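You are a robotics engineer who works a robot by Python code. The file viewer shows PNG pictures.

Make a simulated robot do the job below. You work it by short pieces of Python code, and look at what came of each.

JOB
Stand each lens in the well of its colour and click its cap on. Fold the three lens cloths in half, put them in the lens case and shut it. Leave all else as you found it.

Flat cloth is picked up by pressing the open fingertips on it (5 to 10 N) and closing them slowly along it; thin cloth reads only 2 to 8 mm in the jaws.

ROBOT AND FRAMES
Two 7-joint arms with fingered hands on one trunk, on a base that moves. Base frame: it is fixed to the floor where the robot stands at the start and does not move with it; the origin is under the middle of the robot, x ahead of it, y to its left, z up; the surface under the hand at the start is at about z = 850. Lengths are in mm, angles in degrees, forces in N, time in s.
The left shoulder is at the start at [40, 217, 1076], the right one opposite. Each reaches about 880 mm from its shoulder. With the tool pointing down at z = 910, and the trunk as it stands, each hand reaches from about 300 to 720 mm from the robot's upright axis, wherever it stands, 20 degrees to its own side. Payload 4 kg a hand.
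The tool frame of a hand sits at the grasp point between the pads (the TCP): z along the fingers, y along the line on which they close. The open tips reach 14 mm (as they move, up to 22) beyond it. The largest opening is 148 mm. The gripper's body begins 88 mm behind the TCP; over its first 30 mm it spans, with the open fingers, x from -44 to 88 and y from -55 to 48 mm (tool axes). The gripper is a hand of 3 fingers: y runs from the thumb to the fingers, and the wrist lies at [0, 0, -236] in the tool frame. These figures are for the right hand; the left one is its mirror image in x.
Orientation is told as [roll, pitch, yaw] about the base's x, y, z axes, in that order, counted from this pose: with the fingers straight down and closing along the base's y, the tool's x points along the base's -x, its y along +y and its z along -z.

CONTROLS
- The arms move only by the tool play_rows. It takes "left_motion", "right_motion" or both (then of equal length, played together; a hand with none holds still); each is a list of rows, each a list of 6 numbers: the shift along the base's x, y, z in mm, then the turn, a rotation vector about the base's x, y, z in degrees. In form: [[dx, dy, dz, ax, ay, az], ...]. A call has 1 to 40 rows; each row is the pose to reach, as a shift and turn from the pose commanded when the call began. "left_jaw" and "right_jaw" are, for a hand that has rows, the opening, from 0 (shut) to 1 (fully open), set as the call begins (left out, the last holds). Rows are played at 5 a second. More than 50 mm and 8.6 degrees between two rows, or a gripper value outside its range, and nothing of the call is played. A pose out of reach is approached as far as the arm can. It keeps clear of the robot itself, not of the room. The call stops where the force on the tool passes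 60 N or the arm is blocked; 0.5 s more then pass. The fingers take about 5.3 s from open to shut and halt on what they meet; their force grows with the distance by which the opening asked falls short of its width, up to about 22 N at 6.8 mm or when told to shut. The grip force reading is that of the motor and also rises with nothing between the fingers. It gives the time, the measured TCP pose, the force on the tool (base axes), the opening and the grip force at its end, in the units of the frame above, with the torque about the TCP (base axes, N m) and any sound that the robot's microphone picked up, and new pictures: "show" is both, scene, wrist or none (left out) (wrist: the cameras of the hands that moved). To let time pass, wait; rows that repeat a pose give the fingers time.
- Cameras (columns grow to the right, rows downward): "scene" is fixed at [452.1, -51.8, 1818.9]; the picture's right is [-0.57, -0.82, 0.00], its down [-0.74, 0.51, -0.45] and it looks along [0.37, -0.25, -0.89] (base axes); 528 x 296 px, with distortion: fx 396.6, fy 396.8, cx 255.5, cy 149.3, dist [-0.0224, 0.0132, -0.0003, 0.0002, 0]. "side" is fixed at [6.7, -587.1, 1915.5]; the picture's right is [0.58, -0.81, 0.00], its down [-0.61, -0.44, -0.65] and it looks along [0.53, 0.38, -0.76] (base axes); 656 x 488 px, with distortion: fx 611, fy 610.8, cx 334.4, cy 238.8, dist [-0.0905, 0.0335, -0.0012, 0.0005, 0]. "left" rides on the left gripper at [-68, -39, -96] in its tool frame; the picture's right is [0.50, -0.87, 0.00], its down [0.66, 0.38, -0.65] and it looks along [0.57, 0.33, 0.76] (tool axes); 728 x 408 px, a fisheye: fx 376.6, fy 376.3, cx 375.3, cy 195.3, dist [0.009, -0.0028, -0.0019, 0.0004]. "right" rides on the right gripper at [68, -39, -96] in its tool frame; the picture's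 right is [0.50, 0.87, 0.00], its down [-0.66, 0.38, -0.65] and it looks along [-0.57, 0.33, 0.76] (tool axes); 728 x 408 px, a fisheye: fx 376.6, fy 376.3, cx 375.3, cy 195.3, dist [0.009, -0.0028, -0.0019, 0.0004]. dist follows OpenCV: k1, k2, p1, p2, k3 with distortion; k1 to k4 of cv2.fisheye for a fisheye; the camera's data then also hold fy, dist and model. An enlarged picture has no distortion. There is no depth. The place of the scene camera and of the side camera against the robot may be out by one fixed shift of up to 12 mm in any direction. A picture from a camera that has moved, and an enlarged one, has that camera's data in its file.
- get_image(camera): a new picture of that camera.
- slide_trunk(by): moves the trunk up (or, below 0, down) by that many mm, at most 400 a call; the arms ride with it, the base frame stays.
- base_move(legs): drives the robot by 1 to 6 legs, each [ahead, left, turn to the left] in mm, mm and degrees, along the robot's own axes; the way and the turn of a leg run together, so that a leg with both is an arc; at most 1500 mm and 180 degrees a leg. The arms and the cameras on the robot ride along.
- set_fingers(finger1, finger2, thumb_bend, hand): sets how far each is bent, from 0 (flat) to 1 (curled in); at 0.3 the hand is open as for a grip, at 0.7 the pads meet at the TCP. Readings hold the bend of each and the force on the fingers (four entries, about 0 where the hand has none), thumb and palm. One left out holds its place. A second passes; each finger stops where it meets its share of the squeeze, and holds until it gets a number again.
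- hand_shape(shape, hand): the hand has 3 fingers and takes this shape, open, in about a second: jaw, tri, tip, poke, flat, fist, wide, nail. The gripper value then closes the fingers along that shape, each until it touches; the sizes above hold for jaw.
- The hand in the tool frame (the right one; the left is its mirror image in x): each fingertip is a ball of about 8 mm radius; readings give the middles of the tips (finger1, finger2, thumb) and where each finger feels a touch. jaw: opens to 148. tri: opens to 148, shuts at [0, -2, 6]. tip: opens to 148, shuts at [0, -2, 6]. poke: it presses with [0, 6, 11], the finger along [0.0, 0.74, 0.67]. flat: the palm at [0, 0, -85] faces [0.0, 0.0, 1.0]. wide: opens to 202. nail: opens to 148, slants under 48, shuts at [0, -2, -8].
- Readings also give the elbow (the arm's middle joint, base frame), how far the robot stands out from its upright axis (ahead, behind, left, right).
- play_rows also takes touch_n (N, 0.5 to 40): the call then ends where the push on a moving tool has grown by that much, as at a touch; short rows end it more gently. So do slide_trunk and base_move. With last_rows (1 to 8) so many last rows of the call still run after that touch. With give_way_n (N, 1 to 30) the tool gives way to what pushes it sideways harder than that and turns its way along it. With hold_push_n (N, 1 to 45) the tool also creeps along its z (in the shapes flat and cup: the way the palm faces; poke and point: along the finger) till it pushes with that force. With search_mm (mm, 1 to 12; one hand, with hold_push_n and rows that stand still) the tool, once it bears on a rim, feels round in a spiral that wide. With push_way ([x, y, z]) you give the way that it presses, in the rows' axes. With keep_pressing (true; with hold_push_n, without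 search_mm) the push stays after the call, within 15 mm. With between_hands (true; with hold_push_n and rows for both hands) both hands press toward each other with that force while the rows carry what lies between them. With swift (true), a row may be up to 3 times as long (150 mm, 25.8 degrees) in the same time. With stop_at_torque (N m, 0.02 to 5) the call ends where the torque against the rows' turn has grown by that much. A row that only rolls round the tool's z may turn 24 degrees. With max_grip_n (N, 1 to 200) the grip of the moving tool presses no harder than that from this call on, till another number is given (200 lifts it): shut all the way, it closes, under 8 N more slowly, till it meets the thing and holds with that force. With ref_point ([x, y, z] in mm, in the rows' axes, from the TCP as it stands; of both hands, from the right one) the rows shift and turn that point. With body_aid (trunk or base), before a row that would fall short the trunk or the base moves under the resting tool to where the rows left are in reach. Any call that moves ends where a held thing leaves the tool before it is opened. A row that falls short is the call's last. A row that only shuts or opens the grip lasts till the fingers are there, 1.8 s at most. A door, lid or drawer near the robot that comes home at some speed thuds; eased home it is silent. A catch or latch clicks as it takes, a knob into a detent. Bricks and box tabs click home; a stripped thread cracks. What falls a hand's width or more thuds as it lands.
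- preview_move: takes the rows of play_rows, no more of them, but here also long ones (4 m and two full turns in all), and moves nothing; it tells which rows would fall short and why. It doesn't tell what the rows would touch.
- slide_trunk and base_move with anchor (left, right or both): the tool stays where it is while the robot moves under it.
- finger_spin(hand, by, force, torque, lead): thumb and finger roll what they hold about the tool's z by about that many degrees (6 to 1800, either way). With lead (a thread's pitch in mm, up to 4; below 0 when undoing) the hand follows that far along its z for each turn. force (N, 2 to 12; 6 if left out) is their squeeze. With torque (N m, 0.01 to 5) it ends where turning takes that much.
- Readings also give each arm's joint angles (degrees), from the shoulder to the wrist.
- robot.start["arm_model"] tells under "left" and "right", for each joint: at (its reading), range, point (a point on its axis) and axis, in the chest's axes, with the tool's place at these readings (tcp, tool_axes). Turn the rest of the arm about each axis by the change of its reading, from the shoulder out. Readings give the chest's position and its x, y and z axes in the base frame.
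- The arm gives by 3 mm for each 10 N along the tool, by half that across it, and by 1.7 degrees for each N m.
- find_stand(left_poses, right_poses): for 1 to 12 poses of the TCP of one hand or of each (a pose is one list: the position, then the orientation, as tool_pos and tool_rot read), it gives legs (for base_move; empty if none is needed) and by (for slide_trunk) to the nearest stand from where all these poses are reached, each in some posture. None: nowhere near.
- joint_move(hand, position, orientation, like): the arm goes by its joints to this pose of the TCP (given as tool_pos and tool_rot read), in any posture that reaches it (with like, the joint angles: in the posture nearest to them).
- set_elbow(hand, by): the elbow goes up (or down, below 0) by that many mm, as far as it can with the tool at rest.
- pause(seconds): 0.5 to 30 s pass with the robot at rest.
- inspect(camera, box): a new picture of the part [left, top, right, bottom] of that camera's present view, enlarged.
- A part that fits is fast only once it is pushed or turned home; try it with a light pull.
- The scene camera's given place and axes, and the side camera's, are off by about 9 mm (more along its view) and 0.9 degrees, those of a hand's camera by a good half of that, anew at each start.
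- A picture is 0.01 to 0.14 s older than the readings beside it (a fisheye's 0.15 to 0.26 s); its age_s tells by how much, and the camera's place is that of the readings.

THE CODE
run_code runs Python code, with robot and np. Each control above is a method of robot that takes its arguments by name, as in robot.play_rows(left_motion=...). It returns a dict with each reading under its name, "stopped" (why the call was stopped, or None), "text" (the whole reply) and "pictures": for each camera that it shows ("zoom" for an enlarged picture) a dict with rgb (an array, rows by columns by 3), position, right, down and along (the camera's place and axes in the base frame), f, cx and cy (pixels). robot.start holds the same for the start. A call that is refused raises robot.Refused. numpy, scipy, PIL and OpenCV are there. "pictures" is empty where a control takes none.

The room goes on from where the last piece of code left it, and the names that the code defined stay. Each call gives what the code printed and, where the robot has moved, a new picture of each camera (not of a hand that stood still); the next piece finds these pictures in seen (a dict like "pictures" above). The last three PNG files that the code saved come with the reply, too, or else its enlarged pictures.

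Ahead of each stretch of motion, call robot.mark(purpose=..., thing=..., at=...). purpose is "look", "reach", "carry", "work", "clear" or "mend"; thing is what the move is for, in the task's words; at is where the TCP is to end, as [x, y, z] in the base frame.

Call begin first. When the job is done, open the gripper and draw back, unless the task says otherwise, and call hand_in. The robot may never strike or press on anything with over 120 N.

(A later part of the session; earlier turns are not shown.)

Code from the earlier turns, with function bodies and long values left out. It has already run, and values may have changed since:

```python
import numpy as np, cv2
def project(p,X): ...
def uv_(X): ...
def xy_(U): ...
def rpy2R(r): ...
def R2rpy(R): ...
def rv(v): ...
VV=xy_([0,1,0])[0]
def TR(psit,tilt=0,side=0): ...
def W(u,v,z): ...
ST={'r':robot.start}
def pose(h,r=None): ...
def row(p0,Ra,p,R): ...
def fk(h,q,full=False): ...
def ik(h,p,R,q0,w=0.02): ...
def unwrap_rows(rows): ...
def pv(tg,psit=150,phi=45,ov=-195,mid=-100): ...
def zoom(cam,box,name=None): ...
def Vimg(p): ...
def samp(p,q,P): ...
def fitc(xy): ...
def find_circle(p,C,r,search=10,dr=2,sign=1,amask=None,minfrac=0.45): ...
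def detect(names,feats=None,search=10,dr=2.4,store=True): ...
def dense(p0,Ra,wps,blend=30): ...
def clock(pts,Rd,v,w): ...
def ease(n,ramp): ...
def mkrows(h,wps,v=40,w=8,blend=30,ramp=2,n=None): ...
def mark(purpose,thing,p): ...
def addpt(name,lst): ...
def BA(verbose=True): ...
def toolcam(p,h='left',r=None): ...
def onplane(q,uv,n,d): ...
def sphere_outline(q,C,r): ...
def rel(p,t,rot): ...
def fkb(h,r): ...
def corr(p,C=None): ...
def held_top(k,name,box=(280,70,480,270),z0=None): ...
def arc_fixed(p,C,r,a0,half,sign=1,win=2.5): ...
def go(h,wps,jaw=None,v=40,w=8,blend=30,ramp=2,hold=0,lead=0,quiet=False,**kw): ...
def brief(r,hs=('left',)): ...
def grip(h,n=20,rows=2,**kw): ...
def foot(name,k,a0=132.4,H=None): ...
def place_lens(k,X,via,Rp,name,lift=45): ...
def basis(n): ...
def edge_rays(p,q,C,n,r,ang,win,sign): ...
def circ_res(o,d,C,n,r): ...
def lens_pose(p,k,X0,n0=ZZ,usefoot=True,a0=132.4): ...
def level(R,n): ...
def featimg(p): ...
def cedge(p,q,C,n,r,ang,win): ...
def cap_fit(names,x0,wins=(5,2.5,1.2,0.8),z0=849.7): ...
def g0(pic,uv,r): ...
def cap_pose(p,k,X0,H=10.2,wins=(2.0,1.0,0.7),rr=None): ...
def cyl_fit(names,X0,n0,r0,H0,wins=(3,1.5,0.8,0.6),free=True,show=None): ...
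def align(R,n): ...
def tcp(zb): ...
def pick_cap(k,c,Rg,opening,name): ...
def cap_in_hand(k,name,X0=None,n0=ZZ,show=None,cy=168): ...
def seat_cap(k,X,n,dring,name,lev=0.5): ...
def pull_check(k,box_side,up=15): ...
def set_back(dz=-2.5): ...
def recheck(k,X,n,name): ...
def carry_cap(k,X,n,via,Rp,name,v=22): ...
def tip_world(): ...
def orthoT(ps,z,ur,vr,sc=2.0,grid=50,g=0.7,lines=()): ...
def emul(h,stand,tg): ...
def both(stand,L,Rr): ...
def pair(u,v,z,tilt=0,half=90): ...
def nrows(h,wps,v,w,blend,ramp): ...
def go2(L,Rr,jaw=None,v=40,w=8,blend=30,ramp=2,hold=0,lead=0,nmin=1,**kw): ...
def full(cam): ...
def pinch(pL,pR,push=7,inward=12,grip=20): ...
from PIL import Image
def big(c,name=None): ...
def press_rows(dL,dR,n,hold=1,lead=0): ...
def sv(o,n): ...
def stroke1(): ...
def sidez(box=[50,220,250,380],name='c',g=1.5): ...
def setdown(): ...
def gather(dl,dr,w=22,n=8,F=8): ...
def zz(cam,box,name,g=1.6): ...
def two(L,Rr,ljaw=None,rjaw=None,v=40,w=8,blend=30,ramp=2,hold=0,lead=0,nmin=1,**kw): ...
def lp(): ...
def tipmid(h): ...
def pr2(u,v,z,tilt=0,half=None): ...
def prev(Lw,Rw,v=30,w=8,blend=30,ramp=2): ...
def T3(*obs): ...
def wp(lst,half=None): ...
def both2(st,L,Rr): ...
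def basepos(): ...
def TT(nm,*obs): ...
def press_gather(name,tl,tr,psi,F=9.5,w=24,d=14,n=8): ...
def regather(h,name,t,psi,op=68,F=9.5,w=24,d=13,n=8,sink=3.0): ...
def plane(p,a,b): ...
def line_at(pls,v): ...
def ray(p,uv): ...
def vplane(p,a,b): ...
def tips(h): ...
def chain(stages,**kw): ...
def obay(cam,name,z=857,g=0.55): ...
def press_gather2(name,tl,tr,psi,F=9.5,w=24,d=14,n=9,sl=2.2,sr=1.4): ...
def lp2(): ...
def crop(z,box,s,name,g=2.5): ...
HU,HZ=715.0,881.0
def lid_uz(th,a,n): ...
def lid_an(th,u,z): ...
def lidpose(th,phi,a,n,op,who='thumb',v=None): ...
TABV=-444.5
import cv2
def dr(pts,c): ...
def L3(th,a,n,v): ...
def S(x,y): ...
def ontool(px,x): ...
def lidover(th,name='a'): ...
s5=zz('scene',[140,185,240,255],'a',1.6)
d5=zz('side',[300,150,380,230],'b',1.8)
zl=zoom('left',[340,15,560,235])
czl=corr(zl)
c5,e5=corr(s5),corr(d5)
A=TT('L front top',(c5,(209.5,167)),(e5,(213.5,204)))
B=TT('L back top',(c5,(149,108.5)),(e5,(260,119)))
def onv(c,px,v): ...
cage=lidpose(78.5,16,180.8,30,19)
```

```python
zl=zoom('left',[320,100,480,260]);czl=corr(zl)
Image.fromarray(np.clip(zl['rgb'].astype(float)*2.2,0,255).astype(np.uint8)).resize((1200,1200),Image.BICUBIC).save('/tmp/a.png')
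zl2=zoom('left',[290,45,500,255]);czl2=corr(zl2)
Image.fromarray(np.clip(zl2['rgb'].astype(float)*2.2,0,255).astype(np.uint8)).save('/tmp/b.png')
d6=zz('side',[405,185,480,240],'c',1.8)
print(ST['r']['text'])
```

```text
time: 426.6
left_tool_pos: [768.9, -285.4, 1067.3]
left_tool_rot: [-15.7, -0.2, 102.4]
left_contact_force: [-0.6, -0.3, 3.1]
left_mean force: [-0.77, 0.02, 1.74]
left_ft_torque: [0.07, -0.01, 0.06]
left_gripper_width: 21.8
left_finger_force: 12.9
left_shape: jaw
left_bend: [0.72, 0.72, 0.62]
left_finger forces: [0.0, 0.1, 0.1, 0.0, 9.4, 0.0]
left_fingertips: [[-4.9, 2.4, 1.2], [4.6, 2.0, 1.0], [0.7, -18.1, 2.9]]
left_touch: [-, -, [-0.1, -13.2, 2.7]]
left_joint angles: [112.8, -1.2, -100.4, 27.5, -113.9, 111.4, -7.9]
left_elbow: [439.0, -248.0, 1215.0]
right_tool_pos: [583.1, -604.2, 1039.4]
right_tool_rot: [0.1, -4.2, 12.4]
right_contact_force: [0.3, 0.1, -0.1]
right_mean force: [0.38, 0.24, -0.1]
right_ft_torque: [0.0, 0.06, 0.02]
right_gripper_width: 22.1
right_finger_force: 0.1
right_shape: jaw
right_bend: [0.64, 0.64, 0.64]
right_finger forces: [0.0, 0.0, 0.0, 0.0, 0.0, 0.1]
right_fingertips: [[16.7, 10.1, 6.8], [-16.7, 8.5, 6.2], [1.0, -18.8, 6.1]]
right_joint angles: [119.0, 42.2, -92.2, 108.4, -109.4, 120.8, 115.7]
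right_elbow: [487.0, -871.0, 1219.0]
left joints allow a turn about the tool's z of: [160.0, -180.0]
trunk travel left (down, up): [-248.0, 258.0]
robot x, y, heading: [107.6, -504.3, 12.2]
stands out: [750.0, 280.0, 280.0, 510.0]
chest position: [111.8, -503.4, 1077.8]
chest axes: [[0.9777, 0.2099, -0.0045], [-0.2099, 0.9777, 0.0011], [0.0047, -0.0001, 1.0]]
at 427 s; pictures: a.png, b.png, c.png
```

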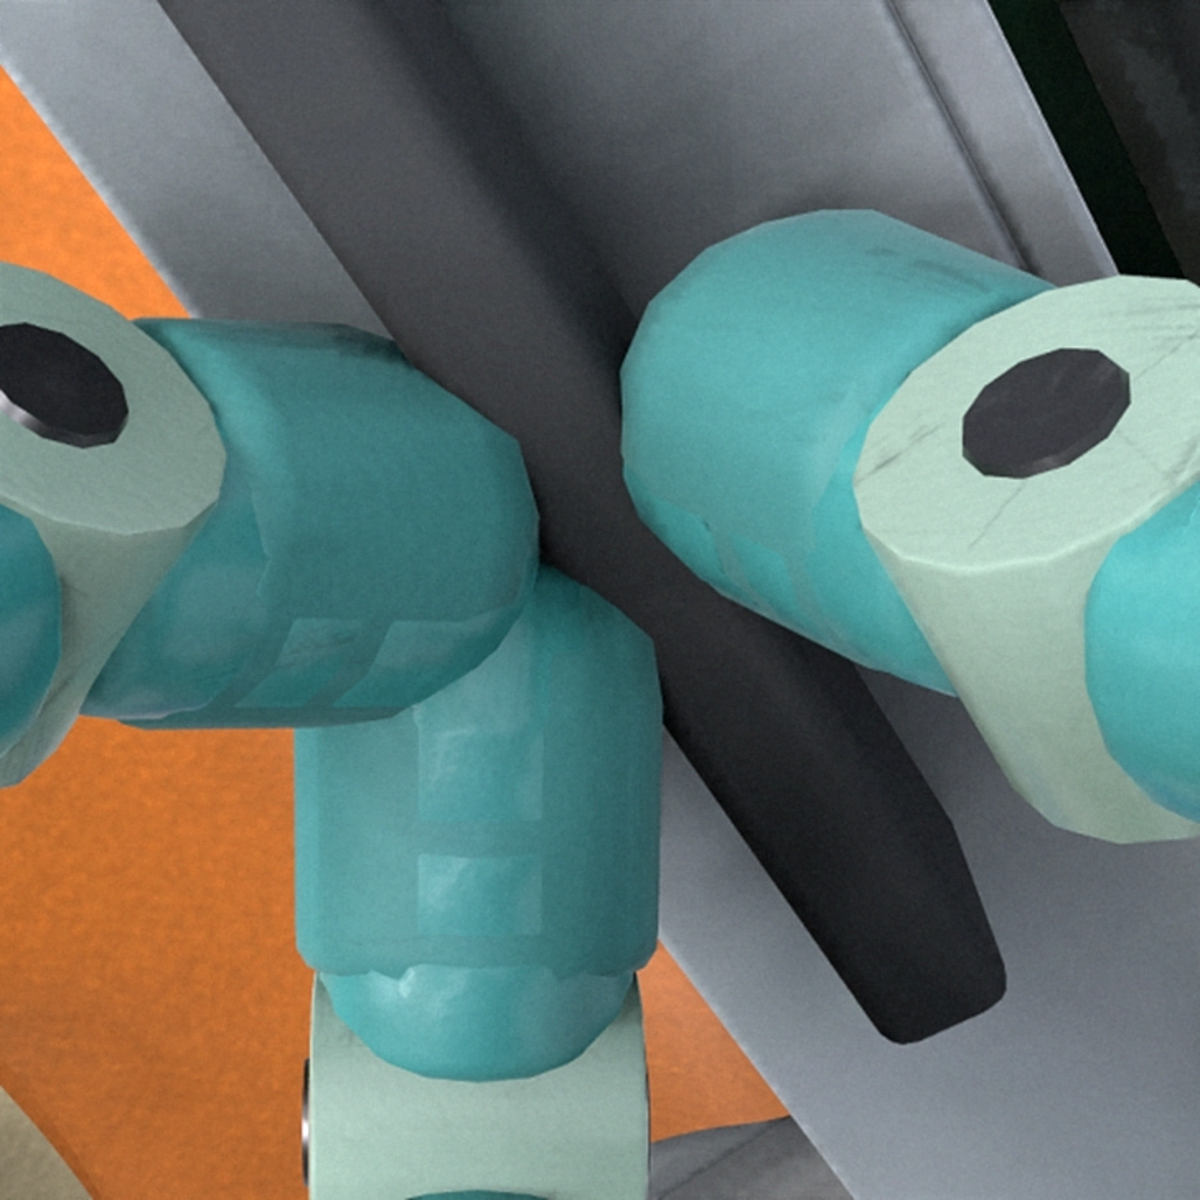

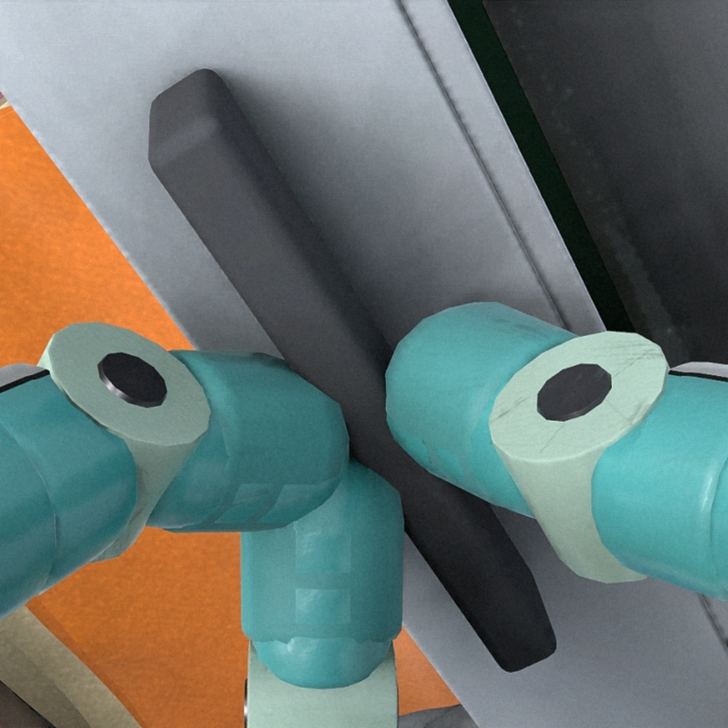

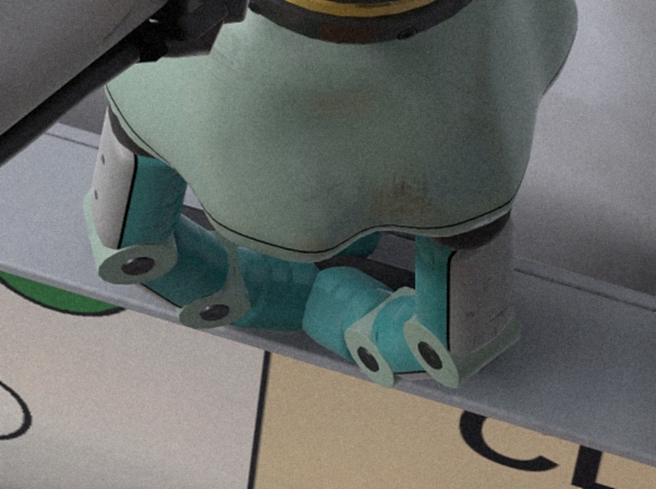

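```python
p,R=pose('left')
for v0 in (-403.5,-404.5,-405.5,-406.5):
  out=[]
  for nm,px,v in (('Ltb',(221,130),v0),('Ltf',(148,165),v0),('Lbb',(213,66),v0),('Rtb',(560,651),v0-80),('Rtf',(507,676),v0-80),('Rbb',(534,572),v0-80)):
    q=onv(czl2,px,v);out.append((nm,lid_an(79.5,q[0],q[2]).round(1),(R.T@(W(*q)-p)).round(1)[1:]))
  print(v0,out)
print([lid_an(79.5,t[0],t[2]).round(1) for t in tips('left')],uv_(cage[0]))
```

```text
-403.5 [('Ltb', array([192.9,  22.9]), array([-14.2,  -3.7])), ('Ltf', array([190.5,  15.7]), array([-6.9, -2. ])), ('Lbb', array([176. ,  22.8]), array([-12.6,  13.1])), ('Rtb', array([184.3,  22.3]), array([-12.9,   4.5])), ('Rtf', array([184.5,  15. ]), array([-5.6,  3.7])), ('Rbb', array([169.4,  22.7]), array([-12. ,  19.5]))]
-404.5 [('Ltb', array([189.7,  22.4]), array([-13.4,  -0.6])), ('Ltf', array([187.3,  15. ]), array([-5.9,  1.2])), ('Lbb', array([172.3,  22.3]), array([-11.7,  16.7])), ('Rtb', array([183.4,  22.1]), array([-12.6,   5.4])), ('Rtf', array([183.5,  14.7]), array([-5.3,  4.6])), ('Rbb', array([168.3,  22.6]), array([-11.7,  20.5]))]
-405.5 [('Ltb', array([186.6,  21.9]), array([-12.6,   2.5])), ('Ltf', array([184.1,  14.3]), array([-4.9,  4.3])), ('Lbb', array([168.7,  21.8]), array([-10.9,  20.3])), ('Rtb', array([182.5,  22. ]), array([-12.4,   6.4])), ('Rtf', array([182.6,  14.5]), array([-5. ,  5.5])), ('Rbb', array([167.2,  22.4]), array([-11.5,  21.6]))]
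-406.5 [('Ltb', array([183.5,  21.4]), array([-11.9,   5.5])), ('Ltf', array([180.9,  13.6]), array([-3.8,  7.4])), ('Lbb', array([165. ,  21.3]), array([-10.1,  24. ])), ('Rtb', array([181.5,  21.8]), array([-12.2,   7.3])), ('Rtf', array([181.6,  14.3]), array([-4.7,  6.5])), ('Rbb', array([166.1,  22.3]), array([-11.3,  22.6]))]
[array([186.4,   6.8]), array([186.6,   7.1]), array([186.5,  27.4])] [[ 689.87611478 -444.5        1065.09534108]]
at 427 s; pictures: none, as the robot has not moved
```

```python
r=robot.get_image(camera='left');print(r['text'][:700])
if 'left_fingertips' not in r:
    r=robot.pause(seconds=0.5);ST['r']=r;brief(r);print(r['left_bend'])
    print([lid_an(79.5,t[0],t[2]).round(1) for t in tips('left')])
```

```text
taken
left t 427.1 uvz [ 689.9 -444.  1067.5] rot [-15.8, -0.2, 102.4] F [-0.3, 0.2, 3.1] T [0.05, -0.06, 0.05] w 20.1 grip 7.4
  tips [[-6.1, 2.4, 2.1], [6.6, 1.4, 1.9], [0.4, -17.5, 4.3]] ff [0.0, 0.0, 0.0, 0.0, 4.9, 0.0] q [112.8, -1.1, -100.3, 27.5, -114.0, 111.3, -7.8] [None, None, [0.0, -11.4, 3.1]]
   left_mean force : [-0.42, -0.07, 3.32]
[0.72, 0.72, 0.63]
[array([185.6,   7.1]), array([185.9,   8.1]), array([185.2,  27.2])]
at 427 s; pictures: scene, side
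```

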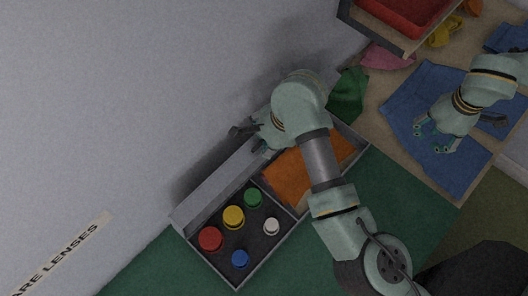

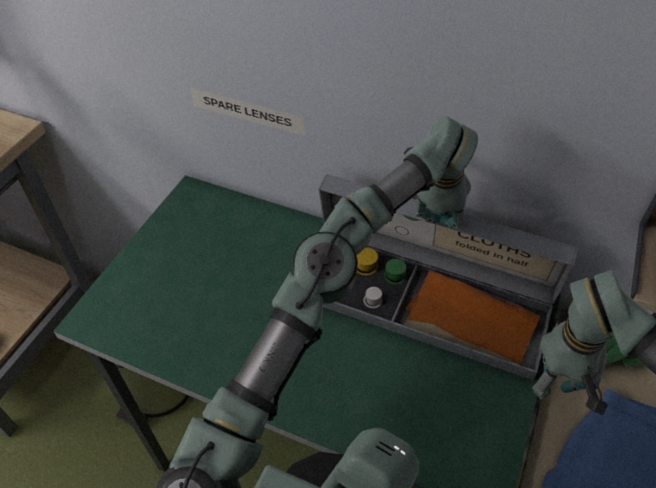

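```python
cage=lidpose(78.5,15,179,29.5,27)
print(uv_(cage[0]))
mark('work','lid of the lens case',cage[0])
r=go('left',[cage],jaw=27,v=2.5,w=1,ramp=1,hold=2)
print(r['left_bend'],[lid_an(79,t[0],t[2]).round(1) for t in tips('left')])
zl2=zoom('left',[290,45,500,255]);czl2=corr(zl2)
Image.fromarray(np.clip(zl2['rgb'].astype(float)*2.2,0,255).astype(np.uint8)).save('/tmp/b.png')
```

```text
[[ 685.90059899 -444.5        1062.51882168]]
left t 428.5 uvz [ 686.4 -444.6 1061.4] rot [-15.2, 0.2, 102.4] F [0.2, 0.7, 2.4] T [0.0, -0.1, 0.03] w 26.2 grip 0.0
  tips [[-7.6, 3.7, 2.0], [7.4, 3.1, 1.1], [-0.4, -22.3, 4.1]] ff [0.0, 0.2, 0.0, 0.0, 1.9, 0.0] q [112.5, 0.5, -99.8, 31.3, -113.9, 110.8, -5.2] [None, None, [-1.0, -19.3, 7.6]]
   left_mean force : [0.32, 0.58, 2.8]
[0.71, 0.71, 0.61] [array([180.3,   2.8]), array([181.3,   3.4]), array([180.1,  28.9])]
at 429 s; pictures: scene, left, side, b.png
```

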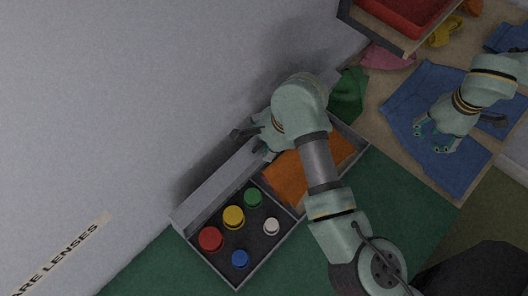

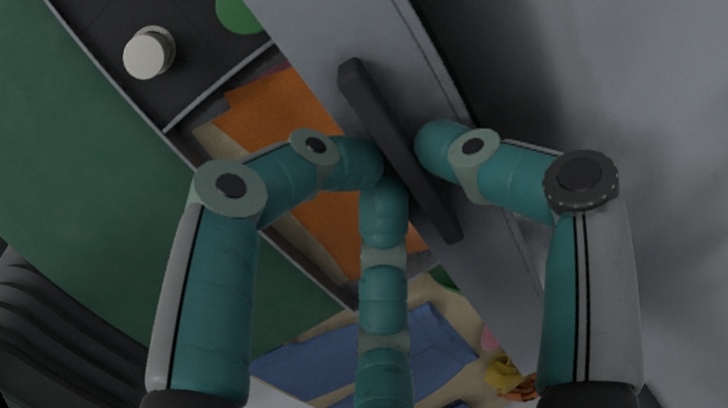

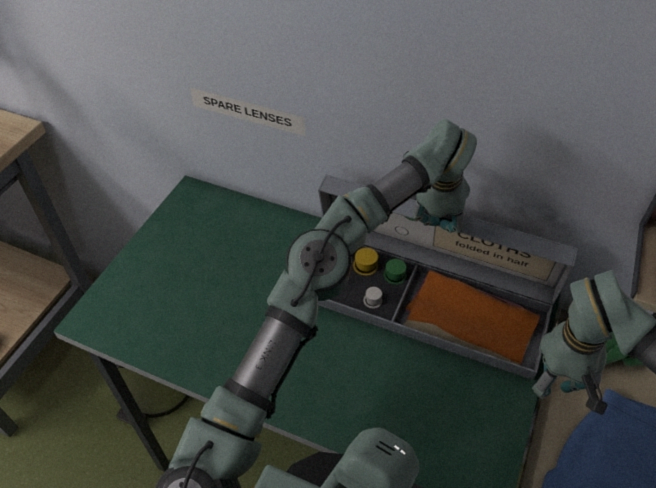

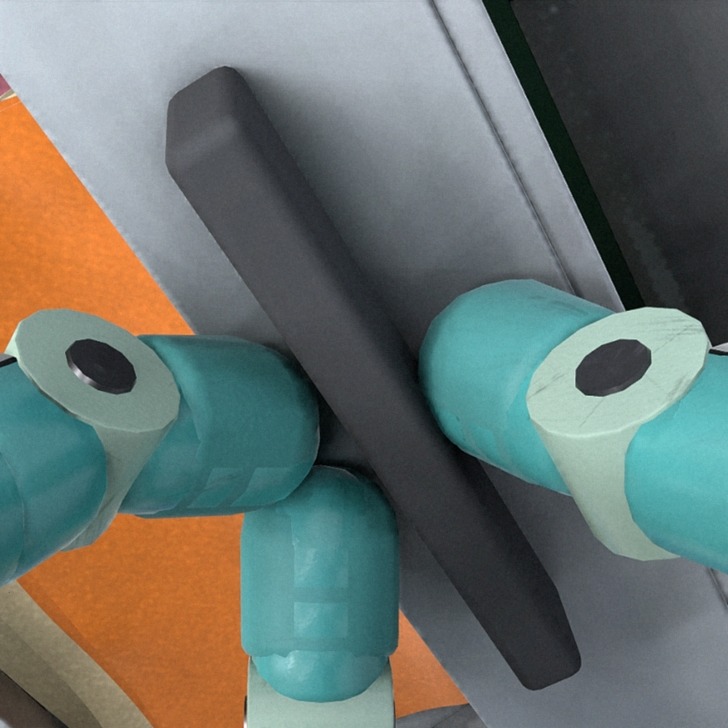

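```python
p,R=pose('left')
for v0 in (-403.5,-404.5,-405.5,-406.5):
  out=[]
  for nm,px,v in (('Ltb',(239,126),v0),('Ltf',(165,166),v0),('Lbb',(232,64),v0),('Rtb',(583,671),v0-80),('Rtf',(530,694),v0-80),('Rbb',(558,590),v0-80)):
    q=onv(czl2,px,v);out.append((nm,lid_an(79.5,q[0],q[2]).round(1),(R.T@(W(*q)-p)).round(1)[1:]))
  print(v0,out)
im=np.clip(zl2['rgb'].astype(float)*2.2,0,255).astype(np.uint8).copy()
for t in ST['r']['left_fingertips']:
    X=p+R@np.array(t);q=project(czl2,X)[0];d=np.linalg.norm(X-czl2['position']);cv2.circle(im,(int(q[0]),int(q[1])),int(8*czl2['f']/d),(255,255,0),1)
Image.fromarray(im).save('/tmp/a.png')
d6=zz('side',[405,185,480,240],'c',1.8)
```

```text
-403.5 [('Ltb', array([190.3,  20.5]), array([-16.4,  -6.5])), ('Ltf', array([189.1,  13.6]), array([-9.3, -5.9])), ('Lbb', array([175.2,  20.6]), array([-15.2,   8.5])), ('Rtb', array([184.2,  20. ]), array([-15.2,  -0.2])), ('Rtf', array([184.1,  13. ]), array([-8.3, -0.7])), ('Rbb', array([169.8,  20.7]), array([-14.7,  14.1]))]
-404.5 [('Ltb', array([187.3,  20.1]), array([-15.7,  -3.5])), ('Ltf', array([186.1,  12.9]), array([-8.4, -2.9])), ('Lbb', array([171.7,  20.2]), array([-14.5,  12. ])), ('Rtb', array([183.3,  19.8]), array([-15. ,   0.7])), ('Rtf', array([183.2,  12.8]), array([-8. ,  0.2])), ('Rbb', array([168.8,  20.5]), array([-14.5,  15.1]))]
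-405.5 [('Ltb', array([184.2,  19.6]), array([-15. ,  -0.6])), ('Ltf', array([183. ,  12.2]), array([-7.5,  0.1])), ('Lbb', array([168.2,  19.7]), array([-13.7,  15.5])), ('Rtb', array([182.4,  19.7]), array([-14.8,   1.6])), ('Rtf', array([182.3,  12.6]), array([-7.7,  1. ])), ('Rbb', array([167.8,  20.4]), array([-14.3,  16.2]))]
-406.5 [('Ltb', array([181.2,  19.2]), array([-14.3,   2.4])), ('Ltf', array([179.9,  11.6]), array([-6.6,  3.1])), ('Lbb', array([164.6,  19.3]), array([-13. ,  18.9])), ('Rtb', array([181.5,  19.6]), array([-14.6,   2.5])), ('Rtf', array([181.4,  12.4]), array([-7.5,  1.9])), ('Rbb', array([166.8,  20.3]), array([-14.1,  17.2]))]
at 429 s; pictures: a.png, c.png
```

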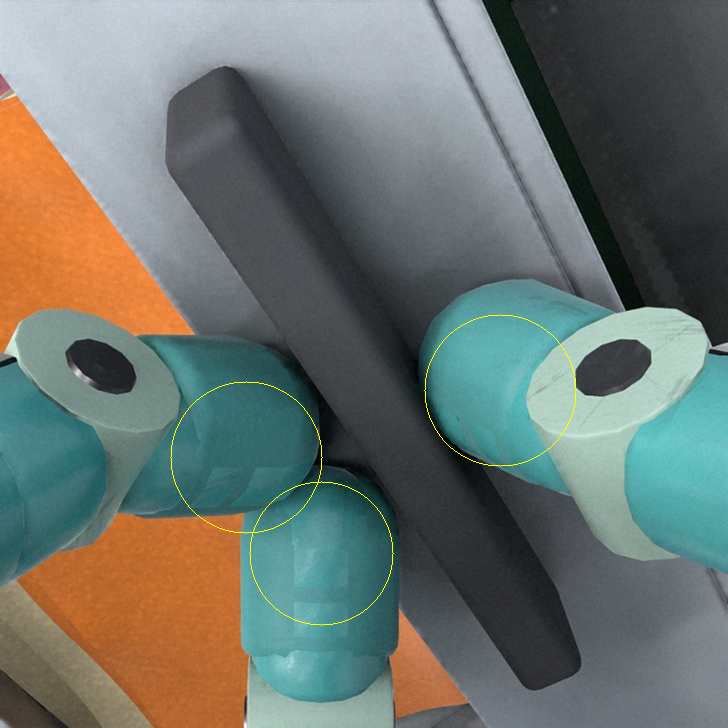

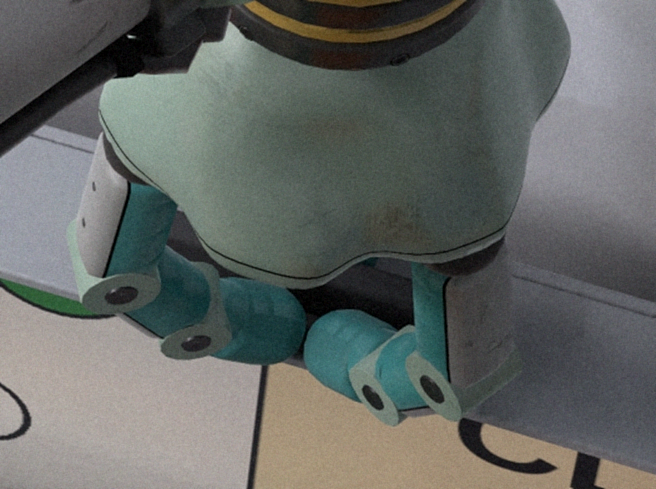

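```python
def lp2(th,phi,a,n,off):
    "TCP pose that puts the tool point (y,z)=off at lid coords (a,n)"
    f=np.radians(phi);zt=np.array([np.sin(f),-np.cos(f)]);yt=np.array([-np.cos(f),-np.sin(f)])
    c=lid_uz(th,a,n)-off[0]*yt-off[1]*zt
    return W(c[0],TABV,c[1]),TR(90,phi)
FO=(3.4,1.5)
arc=[lp2(th,90-th+rho,a,4.5,FO) for th,rho,a in ((74,5,180),(69,5,180),(64,4.5,180),(59,4,180.3),(55,3,180.6))]
mark('work','lid of the lens case',arc[-1][0])
r=go('left',arc,v=12,w=4,blend=6,ramp=2,hold=2)
print(r['left_bend'],[lid_an(55,t[0],t[2]).round(1) for t in tips('left')])
zl2=zoom('left',[290,45,500,255]);czl2=corr(zl2)
Image.fromarray(np.clip(zl2['rgb'].astype(float)*2.2,0,255).astype(np.uint8)).save('/tmp/b.png')
```

```text
left t 431.0 uvz [ 614.3 -443.7 1034.2] rot [-37.7, 0.2, 102.4] F [-1.5, -0.4, 2.7] T [0.08, -0.01, 0.13] w 28.1 grip 0.1
  tips [[-15.9, 8.4, 4.3], [15.9, 7.8, 3.9], [0.2, -20.5, 5.5]] ff [0.3, 0.0, 0.0, 0.0, 1.7, 0.0] q [112.6, 23.1, -95.8, 97.4, -134.8, 96.3, 47.5] [None, None, [-1.5, -20.3, 13.5]]
   left_mean force : [-1.12, -0.43, 2.21]
[0.65, 0.65, 0.62] [array([178.6,  -2.9]), array([179. ,  -2.2]), array([178.8,  26.1])]
at 431 s; pictures: scene, left, side, b.png
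```

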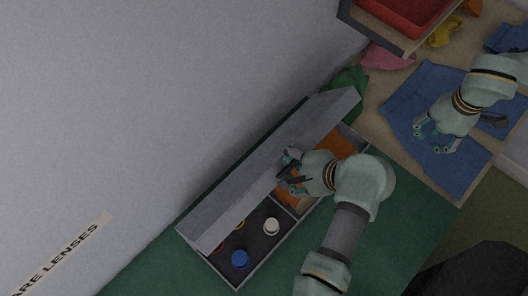

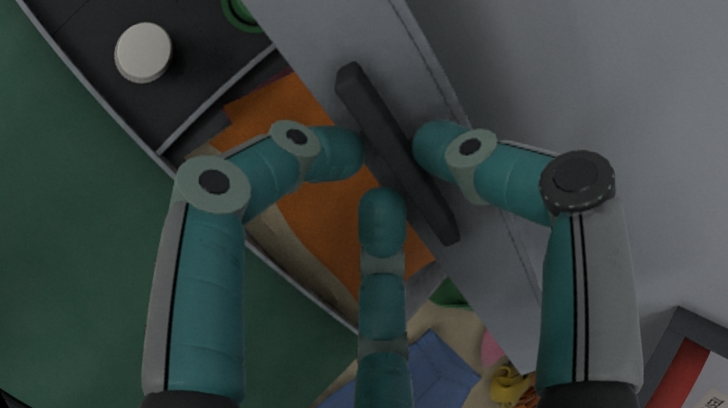

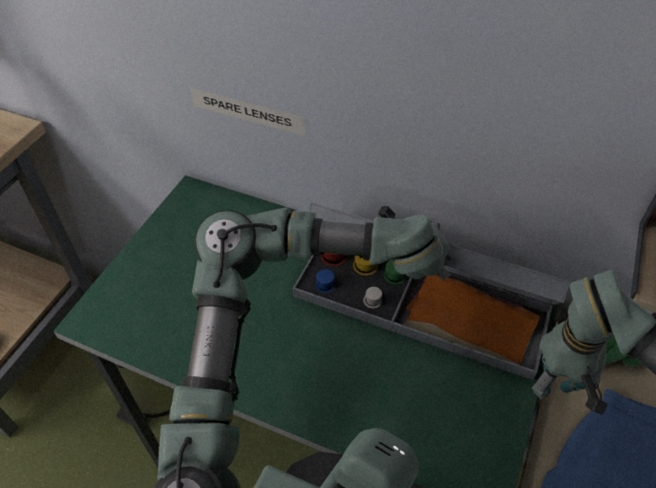

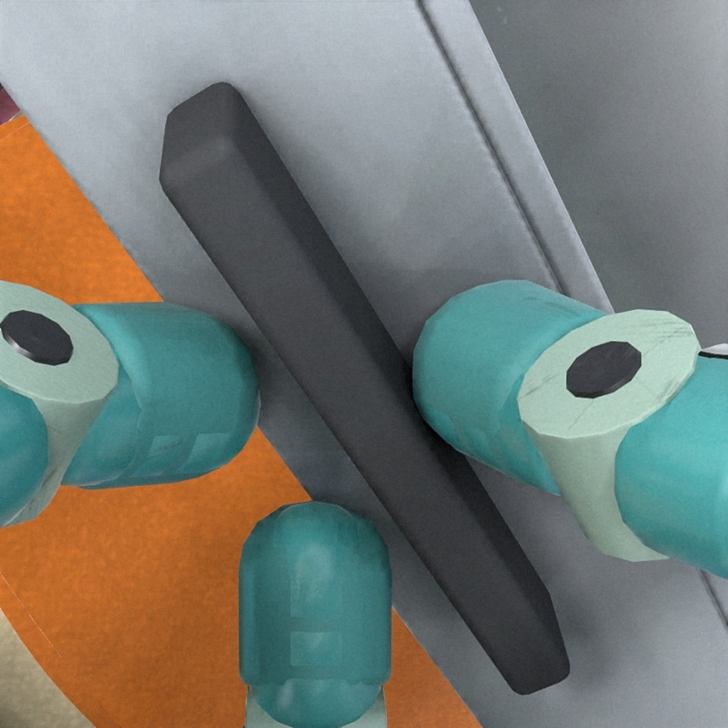

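```python
TO=(-20.5,5.5)
arc=[lp2(th,phi,a,30,TO) for th,phi,a in ((48,43,180),(43,47,180.2),(38,50.5,180.3),(32,53.5,180.3))]
pa,Ra=pose('left')
ends=[lp2(th,phi,180.5,30,TO) for th,phi in ((24,54),(16,54),(8,54),(0,54),(-2,54))]
print(robot.preview_move(left_motion=unwrap_rows([row(pa,Ra,*k) for k in arc+ends]))['text'].split('\n')[0])
mark('work','lid of the lens case',arc[-1][0])
r=go('left',arc,v=12,w=4,blend=6,ramp=2,hold=3)
print(r['left_bend'],[lid_an(32,t[0],t[2]).round(1) for t in tips('left')])
zl2=zoom('left',[290,45,500,255]);czl2=corr(zl2)
Image.fromarray(np.clip(zl2['rgb'].astype(float)*2.2,0,255).astype(np.uint8)).save('/tmp/b.png')
d7=zz('side',[280,190,580,400],'c',1.8)
```

```text
left hand would fall short: row 9 (row 9: joint 3, 5 at its end (1 is at the shoulder); short by 8.0 mm and 1.0 degrees; another posture of the arm reaches the last pose; with body_aid the robot looks for a place from which the rows are in reach)
left t 434.0 uvz [ 562.8 -444.8  988.6] rot [-53.3, -0.1, 102.4] F [-2.2, -0.7, -0.3] T [0.01, 0.11, 0.12] w 25.5 grip 0.1
  tips [[-16.1, 9.3, 5.8], [15.7, 9.0, 4.1], [-0.1, -19.2, 5.1]] ff [1.0, 1.0, 0.1, 0.1, 0.0, 0.0] q [112.9, 24.5, -106.6, 123.3, -160.5, 100.3, 74.6] [[-16.5, 1.5, 3.9], [15.9, 2.0, 3.8], None]
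   left_mean force : [-1.43, -0.5, 0.51]
[0.65, 0.65, 0.63] [array([181.1,   0.9]), array([182.7,   1.3]), array([179.4,  29.3])]
at 434 s; pictures: scene, left, side, b.png, c.png
```

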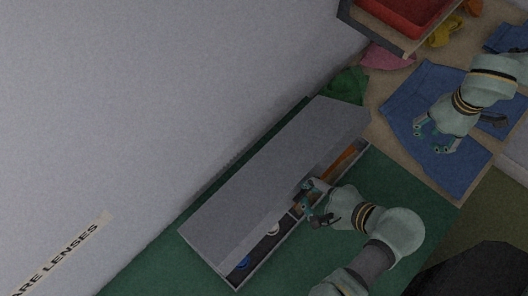

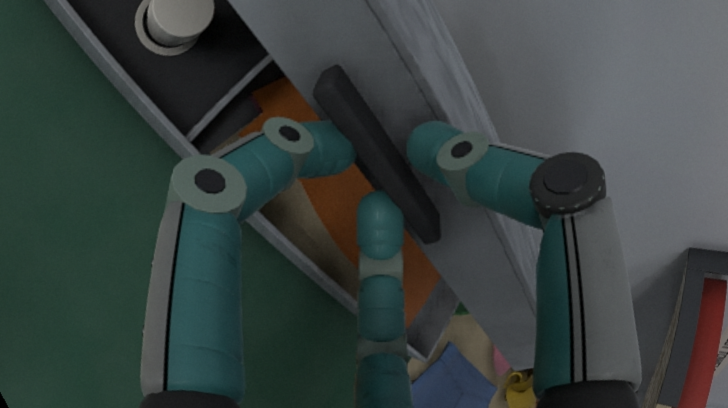

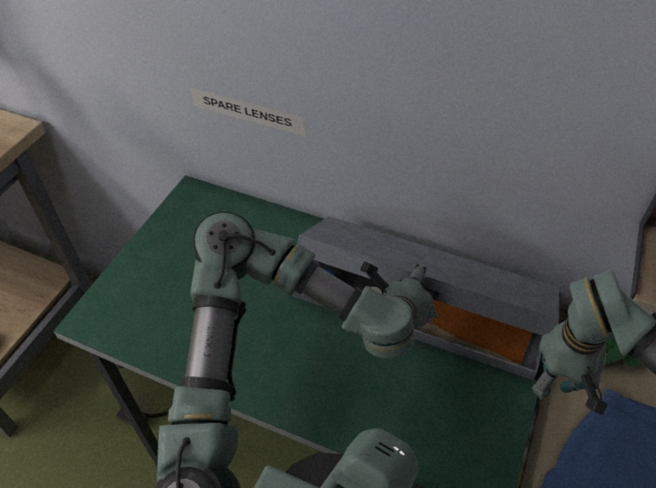

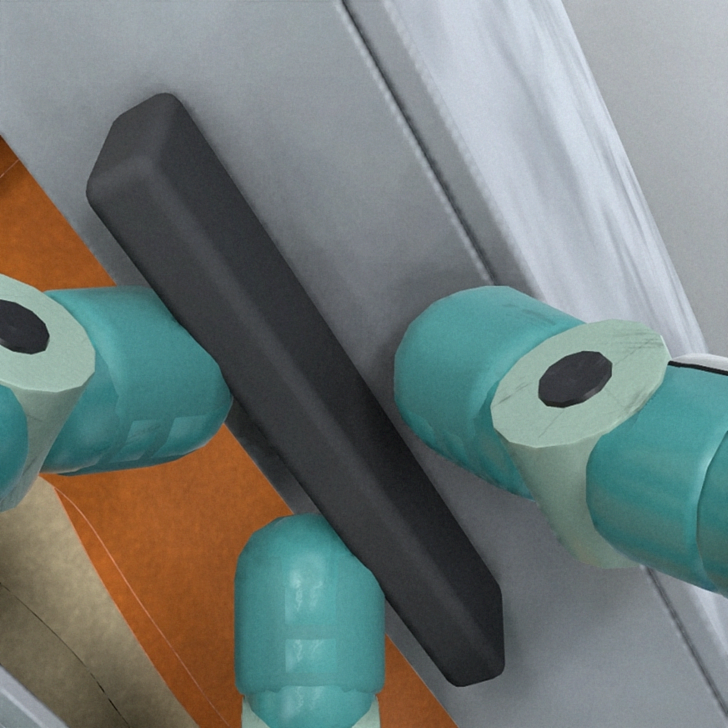

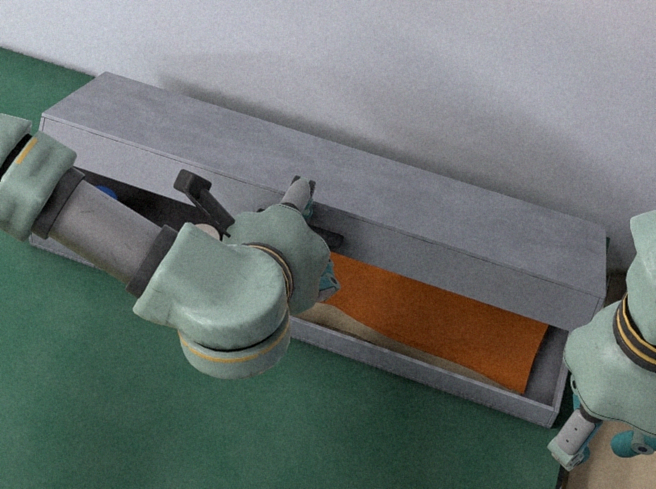

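```python
pa,Ra=pose('left')
OP=68.;rr=(OP+16)/2
seq=[]
ths=[30.2,29.6,28.8,27.8,26.6,25,22.8,20.2,17.4,14.6,11.8,9.2,6.9,5.0,3.5,2.3,1.4,0.7,0.2]
for k,th in enumerate(ths):
    rk=min(rr,18.5+2.8*(k+1.5))
    phi=np.interp(th,[0,12,24,31],[50,51.5,53.3,53.3])
    a=np.interp(th,[0,15,25,31],[182.3,182.5,183.3,183.0])
    n=np.interp(th,[0,15,31],[3,5.5,6])
    seq.append(lp2(th,phi,a,n,(rk/2,5.5)))
rows=unwrap_rows([row(pa,Ra,*k) for k in seq])
last=lp2(-1.2,50,182.3,-6,(rr/2,5.5))
t=robot.preview_move(left_motion=rows+[row(pa,Ra,*last)])['text'];print(t.split('\n')[0])
print([uv_(s[0])[0][[0,2]].round(0).tolist() for s in seq])
if 'every row is in reach' in t:
    mark('work','lid of the lens case',seq[-1][0])
    r=robot.play_rows(left_motion=rows,left_jaw=OP/148);ST['r']=r;brief(r)
    print(r['left_bend'],[lid_an(0,t[0],t[2]).round(1) for t in tips('left')],tips('left')[:,1])
    big('left','a');d7=zz('side',[280,190,580,400],'c',1.8)
```

```text
every row is in reach
[[562.0, 991.0], [562.0, 990.0], [561.0, 989.0], [561.0, 987.0], [560.0, 985.0], [558.0, 982.0], [556.0, 976.0], [554.0, 970.0], [551.0, 961.0], [548.0, 952.0], [546.0, 943.0], [545.0, 934.0], [543.0, 927.0], [543.0, 920.0], [542.0, 915.0], [542.0, 911.0], [542.0, 908.0], [542.0, 906.0], [542.0, 904.0]]
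left t 438.1 uvz [ 542.8 -444.9  904.1] rot [-50.7, 0.0, 102.6] F [-2.0, -1.1, 0.1] T [0.02, 0.1, 0.17] w 68.7 grip 0.1
  tips [[-37.3, 20.8, 5.2], [36.3, 20.3, 6.6], [-0.2, -41.3, 5.7]] ff [1.1, 0.6, 0.1, 0.0, 0.0, 0.1] q [113.0, 18.8, -122.3, 126.6, -164.5, 92.9, 93.8] [[-38.5, 16.5, -1.5], [39.2, 17.4, -1.6], None]
[0.52, 0.52, 0.51] [array([181.5,   3.7]), array([179.8,   3.2]), array([141.6,  51.4])] [-407.7 -481.3 -444.6]
at 438 s; pictures: scene, left, side, a.png, c.png
```

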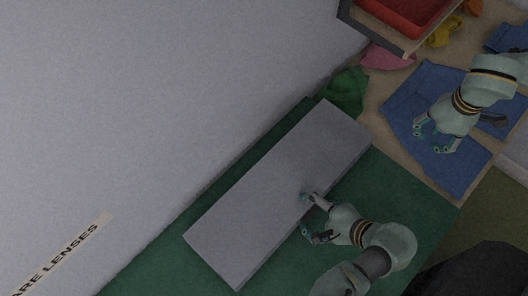

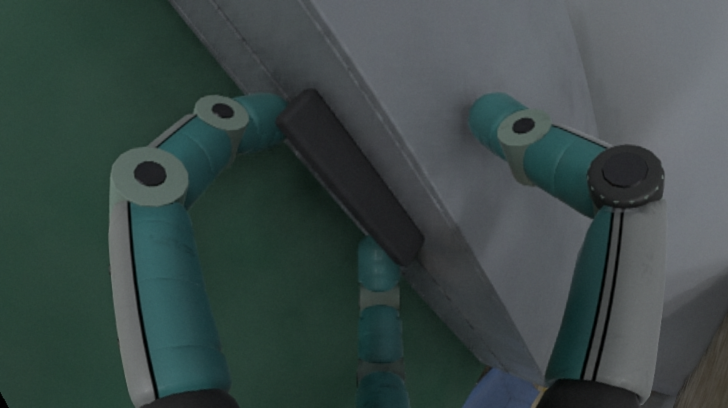

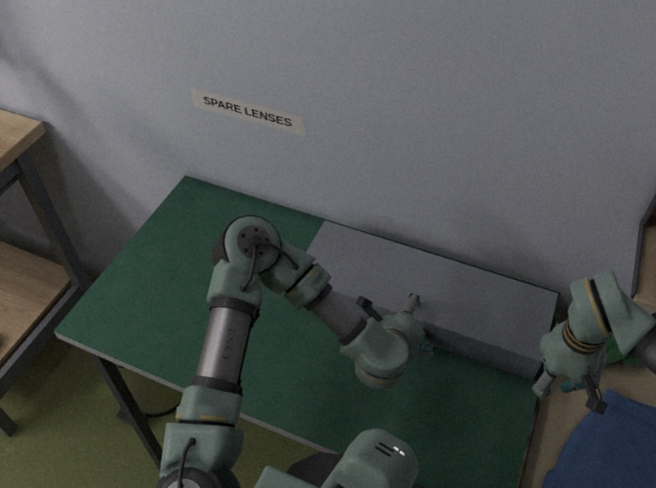

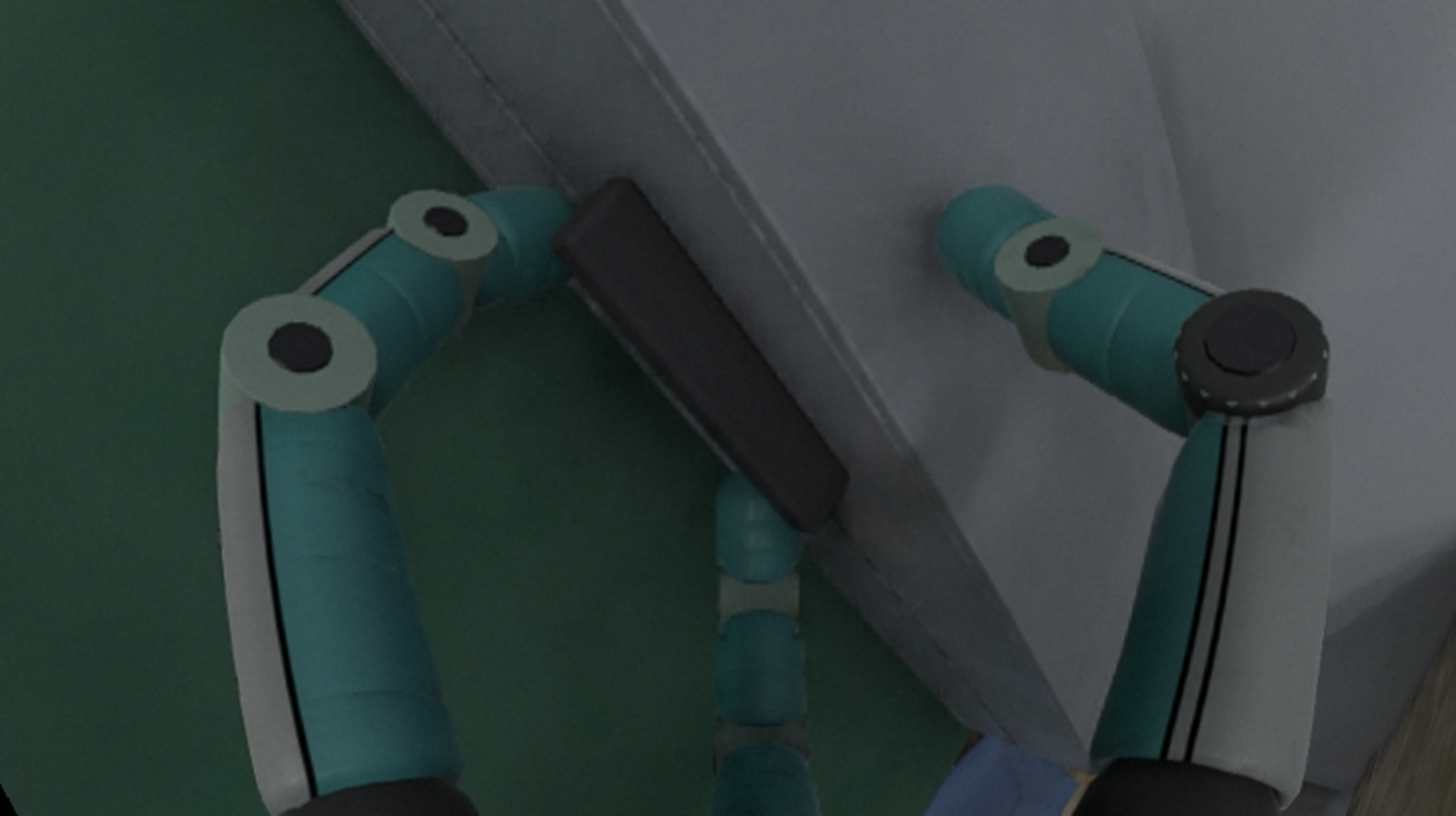

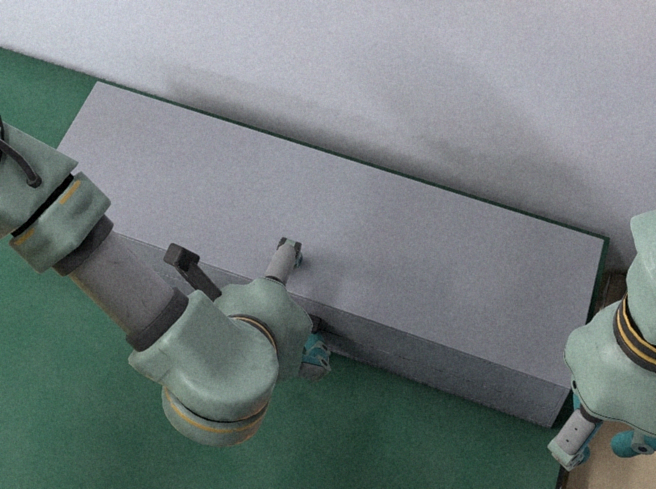

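```python
tg=lp2(0,49,182.5,-10,(20.6,5.8))
mark('work','lid of the lens case',tg[0])
r=go('left',[tg],v=2,w=1,ramp=1,touch_n=10)
print(r['left_bend'],[lid_an(0,t[0],t[2]).round(1) for t in tips('left')])
big('left','a');d7=zz('side',[440,290,560,385],'c',2)
```

```text
STOPPED stopped in row 8 (left hand): the force on the tool changed by as much as was asked; the commanded pose now lies on the row's line, as far along as the tool got
left t 440.5 uvz [ 541.8 -445.   899.5] rot [-49.8, 0.1, 102.5] F [-0.2, 0.2, 7.3] T [0.08, -0.18, 0.14] w 67.6 grip 0.0
  tips [[-37.3, 20.8, 5.2], [36.3, 20.3, 6.6], [-0.6, -43.2, 6.8]] ff [0.0, 0.0, 0.0, 0.1, 6.3, 0.0] q [112.2, 19.1, -121.8, 126.3, -164.0, 92.5, 93.2] [None, None, [-0.1, -39.0, 10.3]]
[0.52, 0.52, 0.52] [array([182.7,  -0.8]), array([181.2,  -1.2]), array([140.1,  47.1])]
at 440 s; pictures: scene, left, side, a.png, c.png
```

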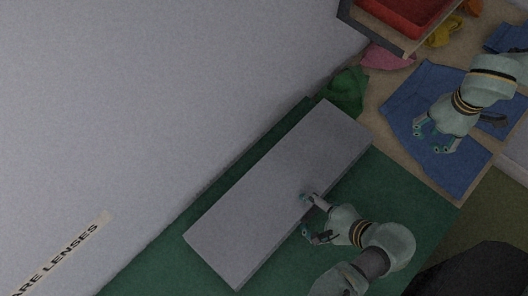

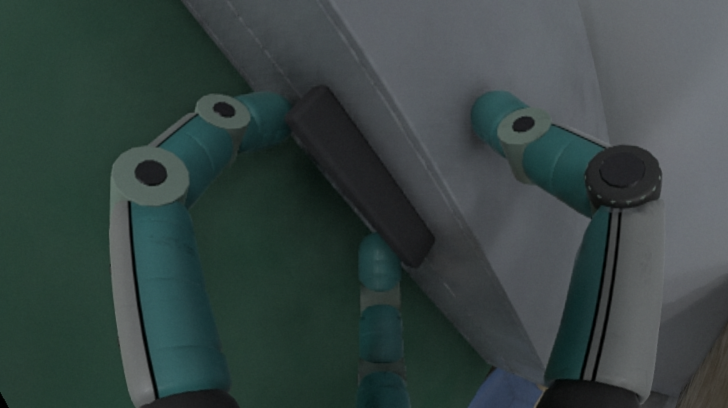

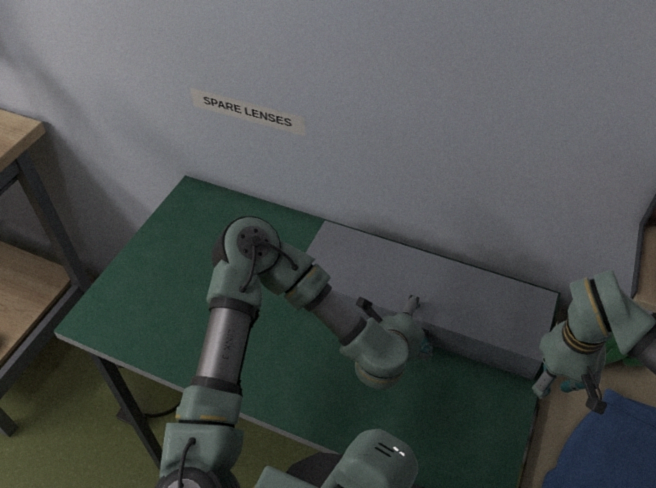

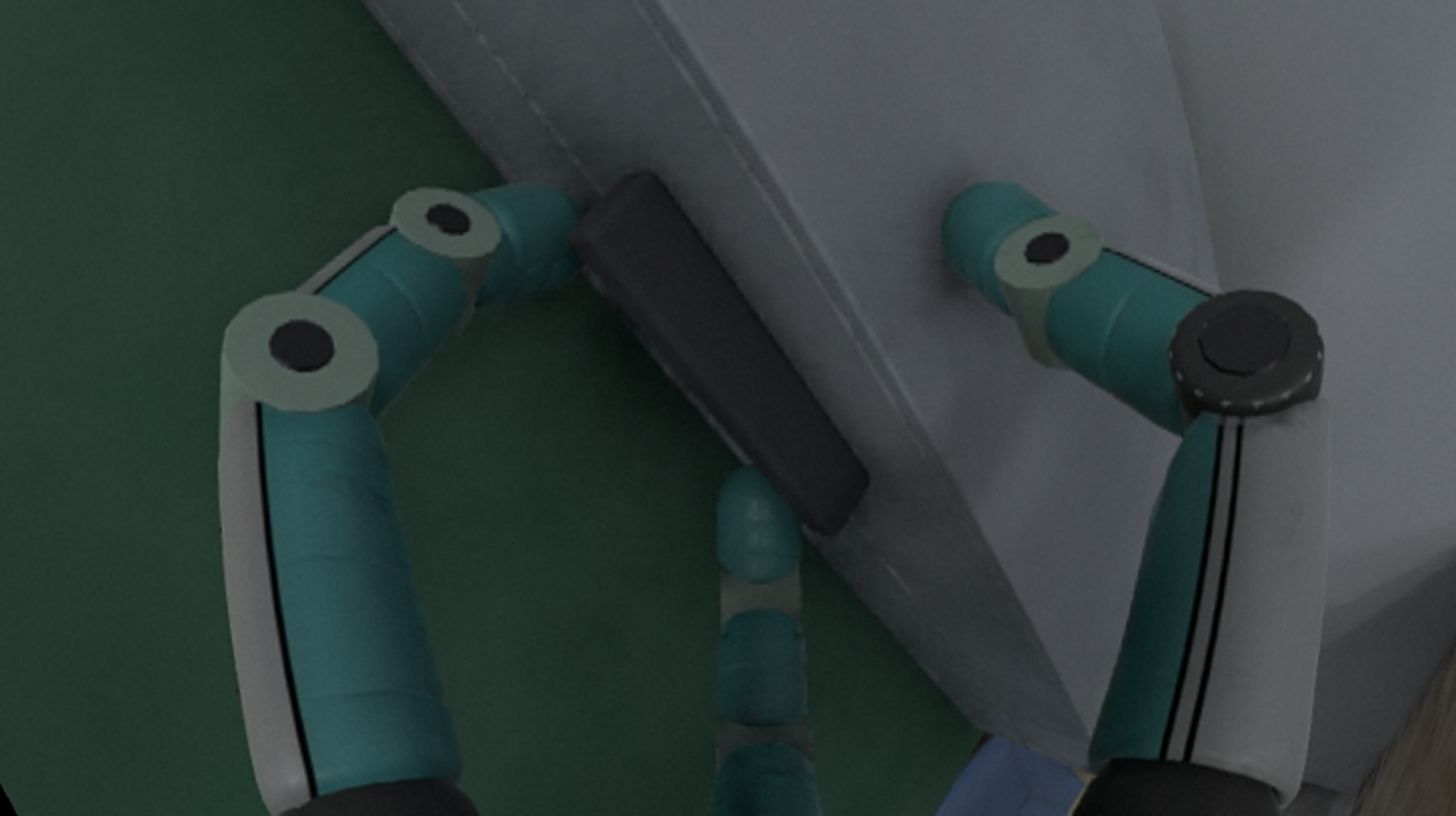

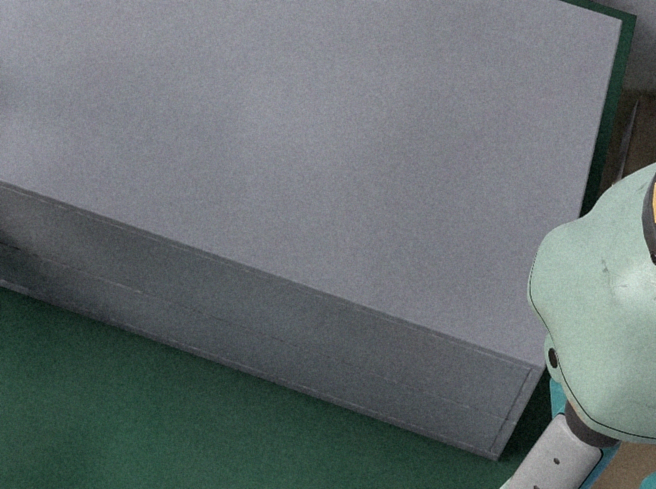

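```python
Lw=[(W(537,-445,903),TR(90,48.5),3),(W(512,-445,910),TR(90,42),14),(W(450,-400,1040),TR(90,12))]
Rw=[(W(430,-700,1045),TR(0,2))]
n=max(nrows('left',Lw,20,6,14,3),nrows('right',Rw,20,6,14,3))
t=robot.preview_move(left_motion=mkrows('left',Lw,20,6,14,3,n=n),right_motion=mkrows('right',Rw,20,6,14,3,n=n))['text'];print(n,t.split('\n')[0])
pa,Ra=pose('left')
for rw in mkrows('left',Lw,20,6,14,3,n=n)[:7]: print(uv_(pa+np.array(rw[:3]))[0].round(1),np.round(np.linalg.norm(rw[3:]),1))
```

```text
13 every row is in reach
[ 539.3 -445.   901.3] 0.7
[ 531.4 -445.   904.6] 2.8
[ 517.1 -444.6  909.7] 6.4
[ 506.5 -441.   921.6] 10.5
[ 499.  -435.5  937.3] 14.1
[ 491.4 -430.1  953.1] 17.8
[ 483.9 -424.6  968.9] 21.4
at 440 s; pictures: scene, side
```

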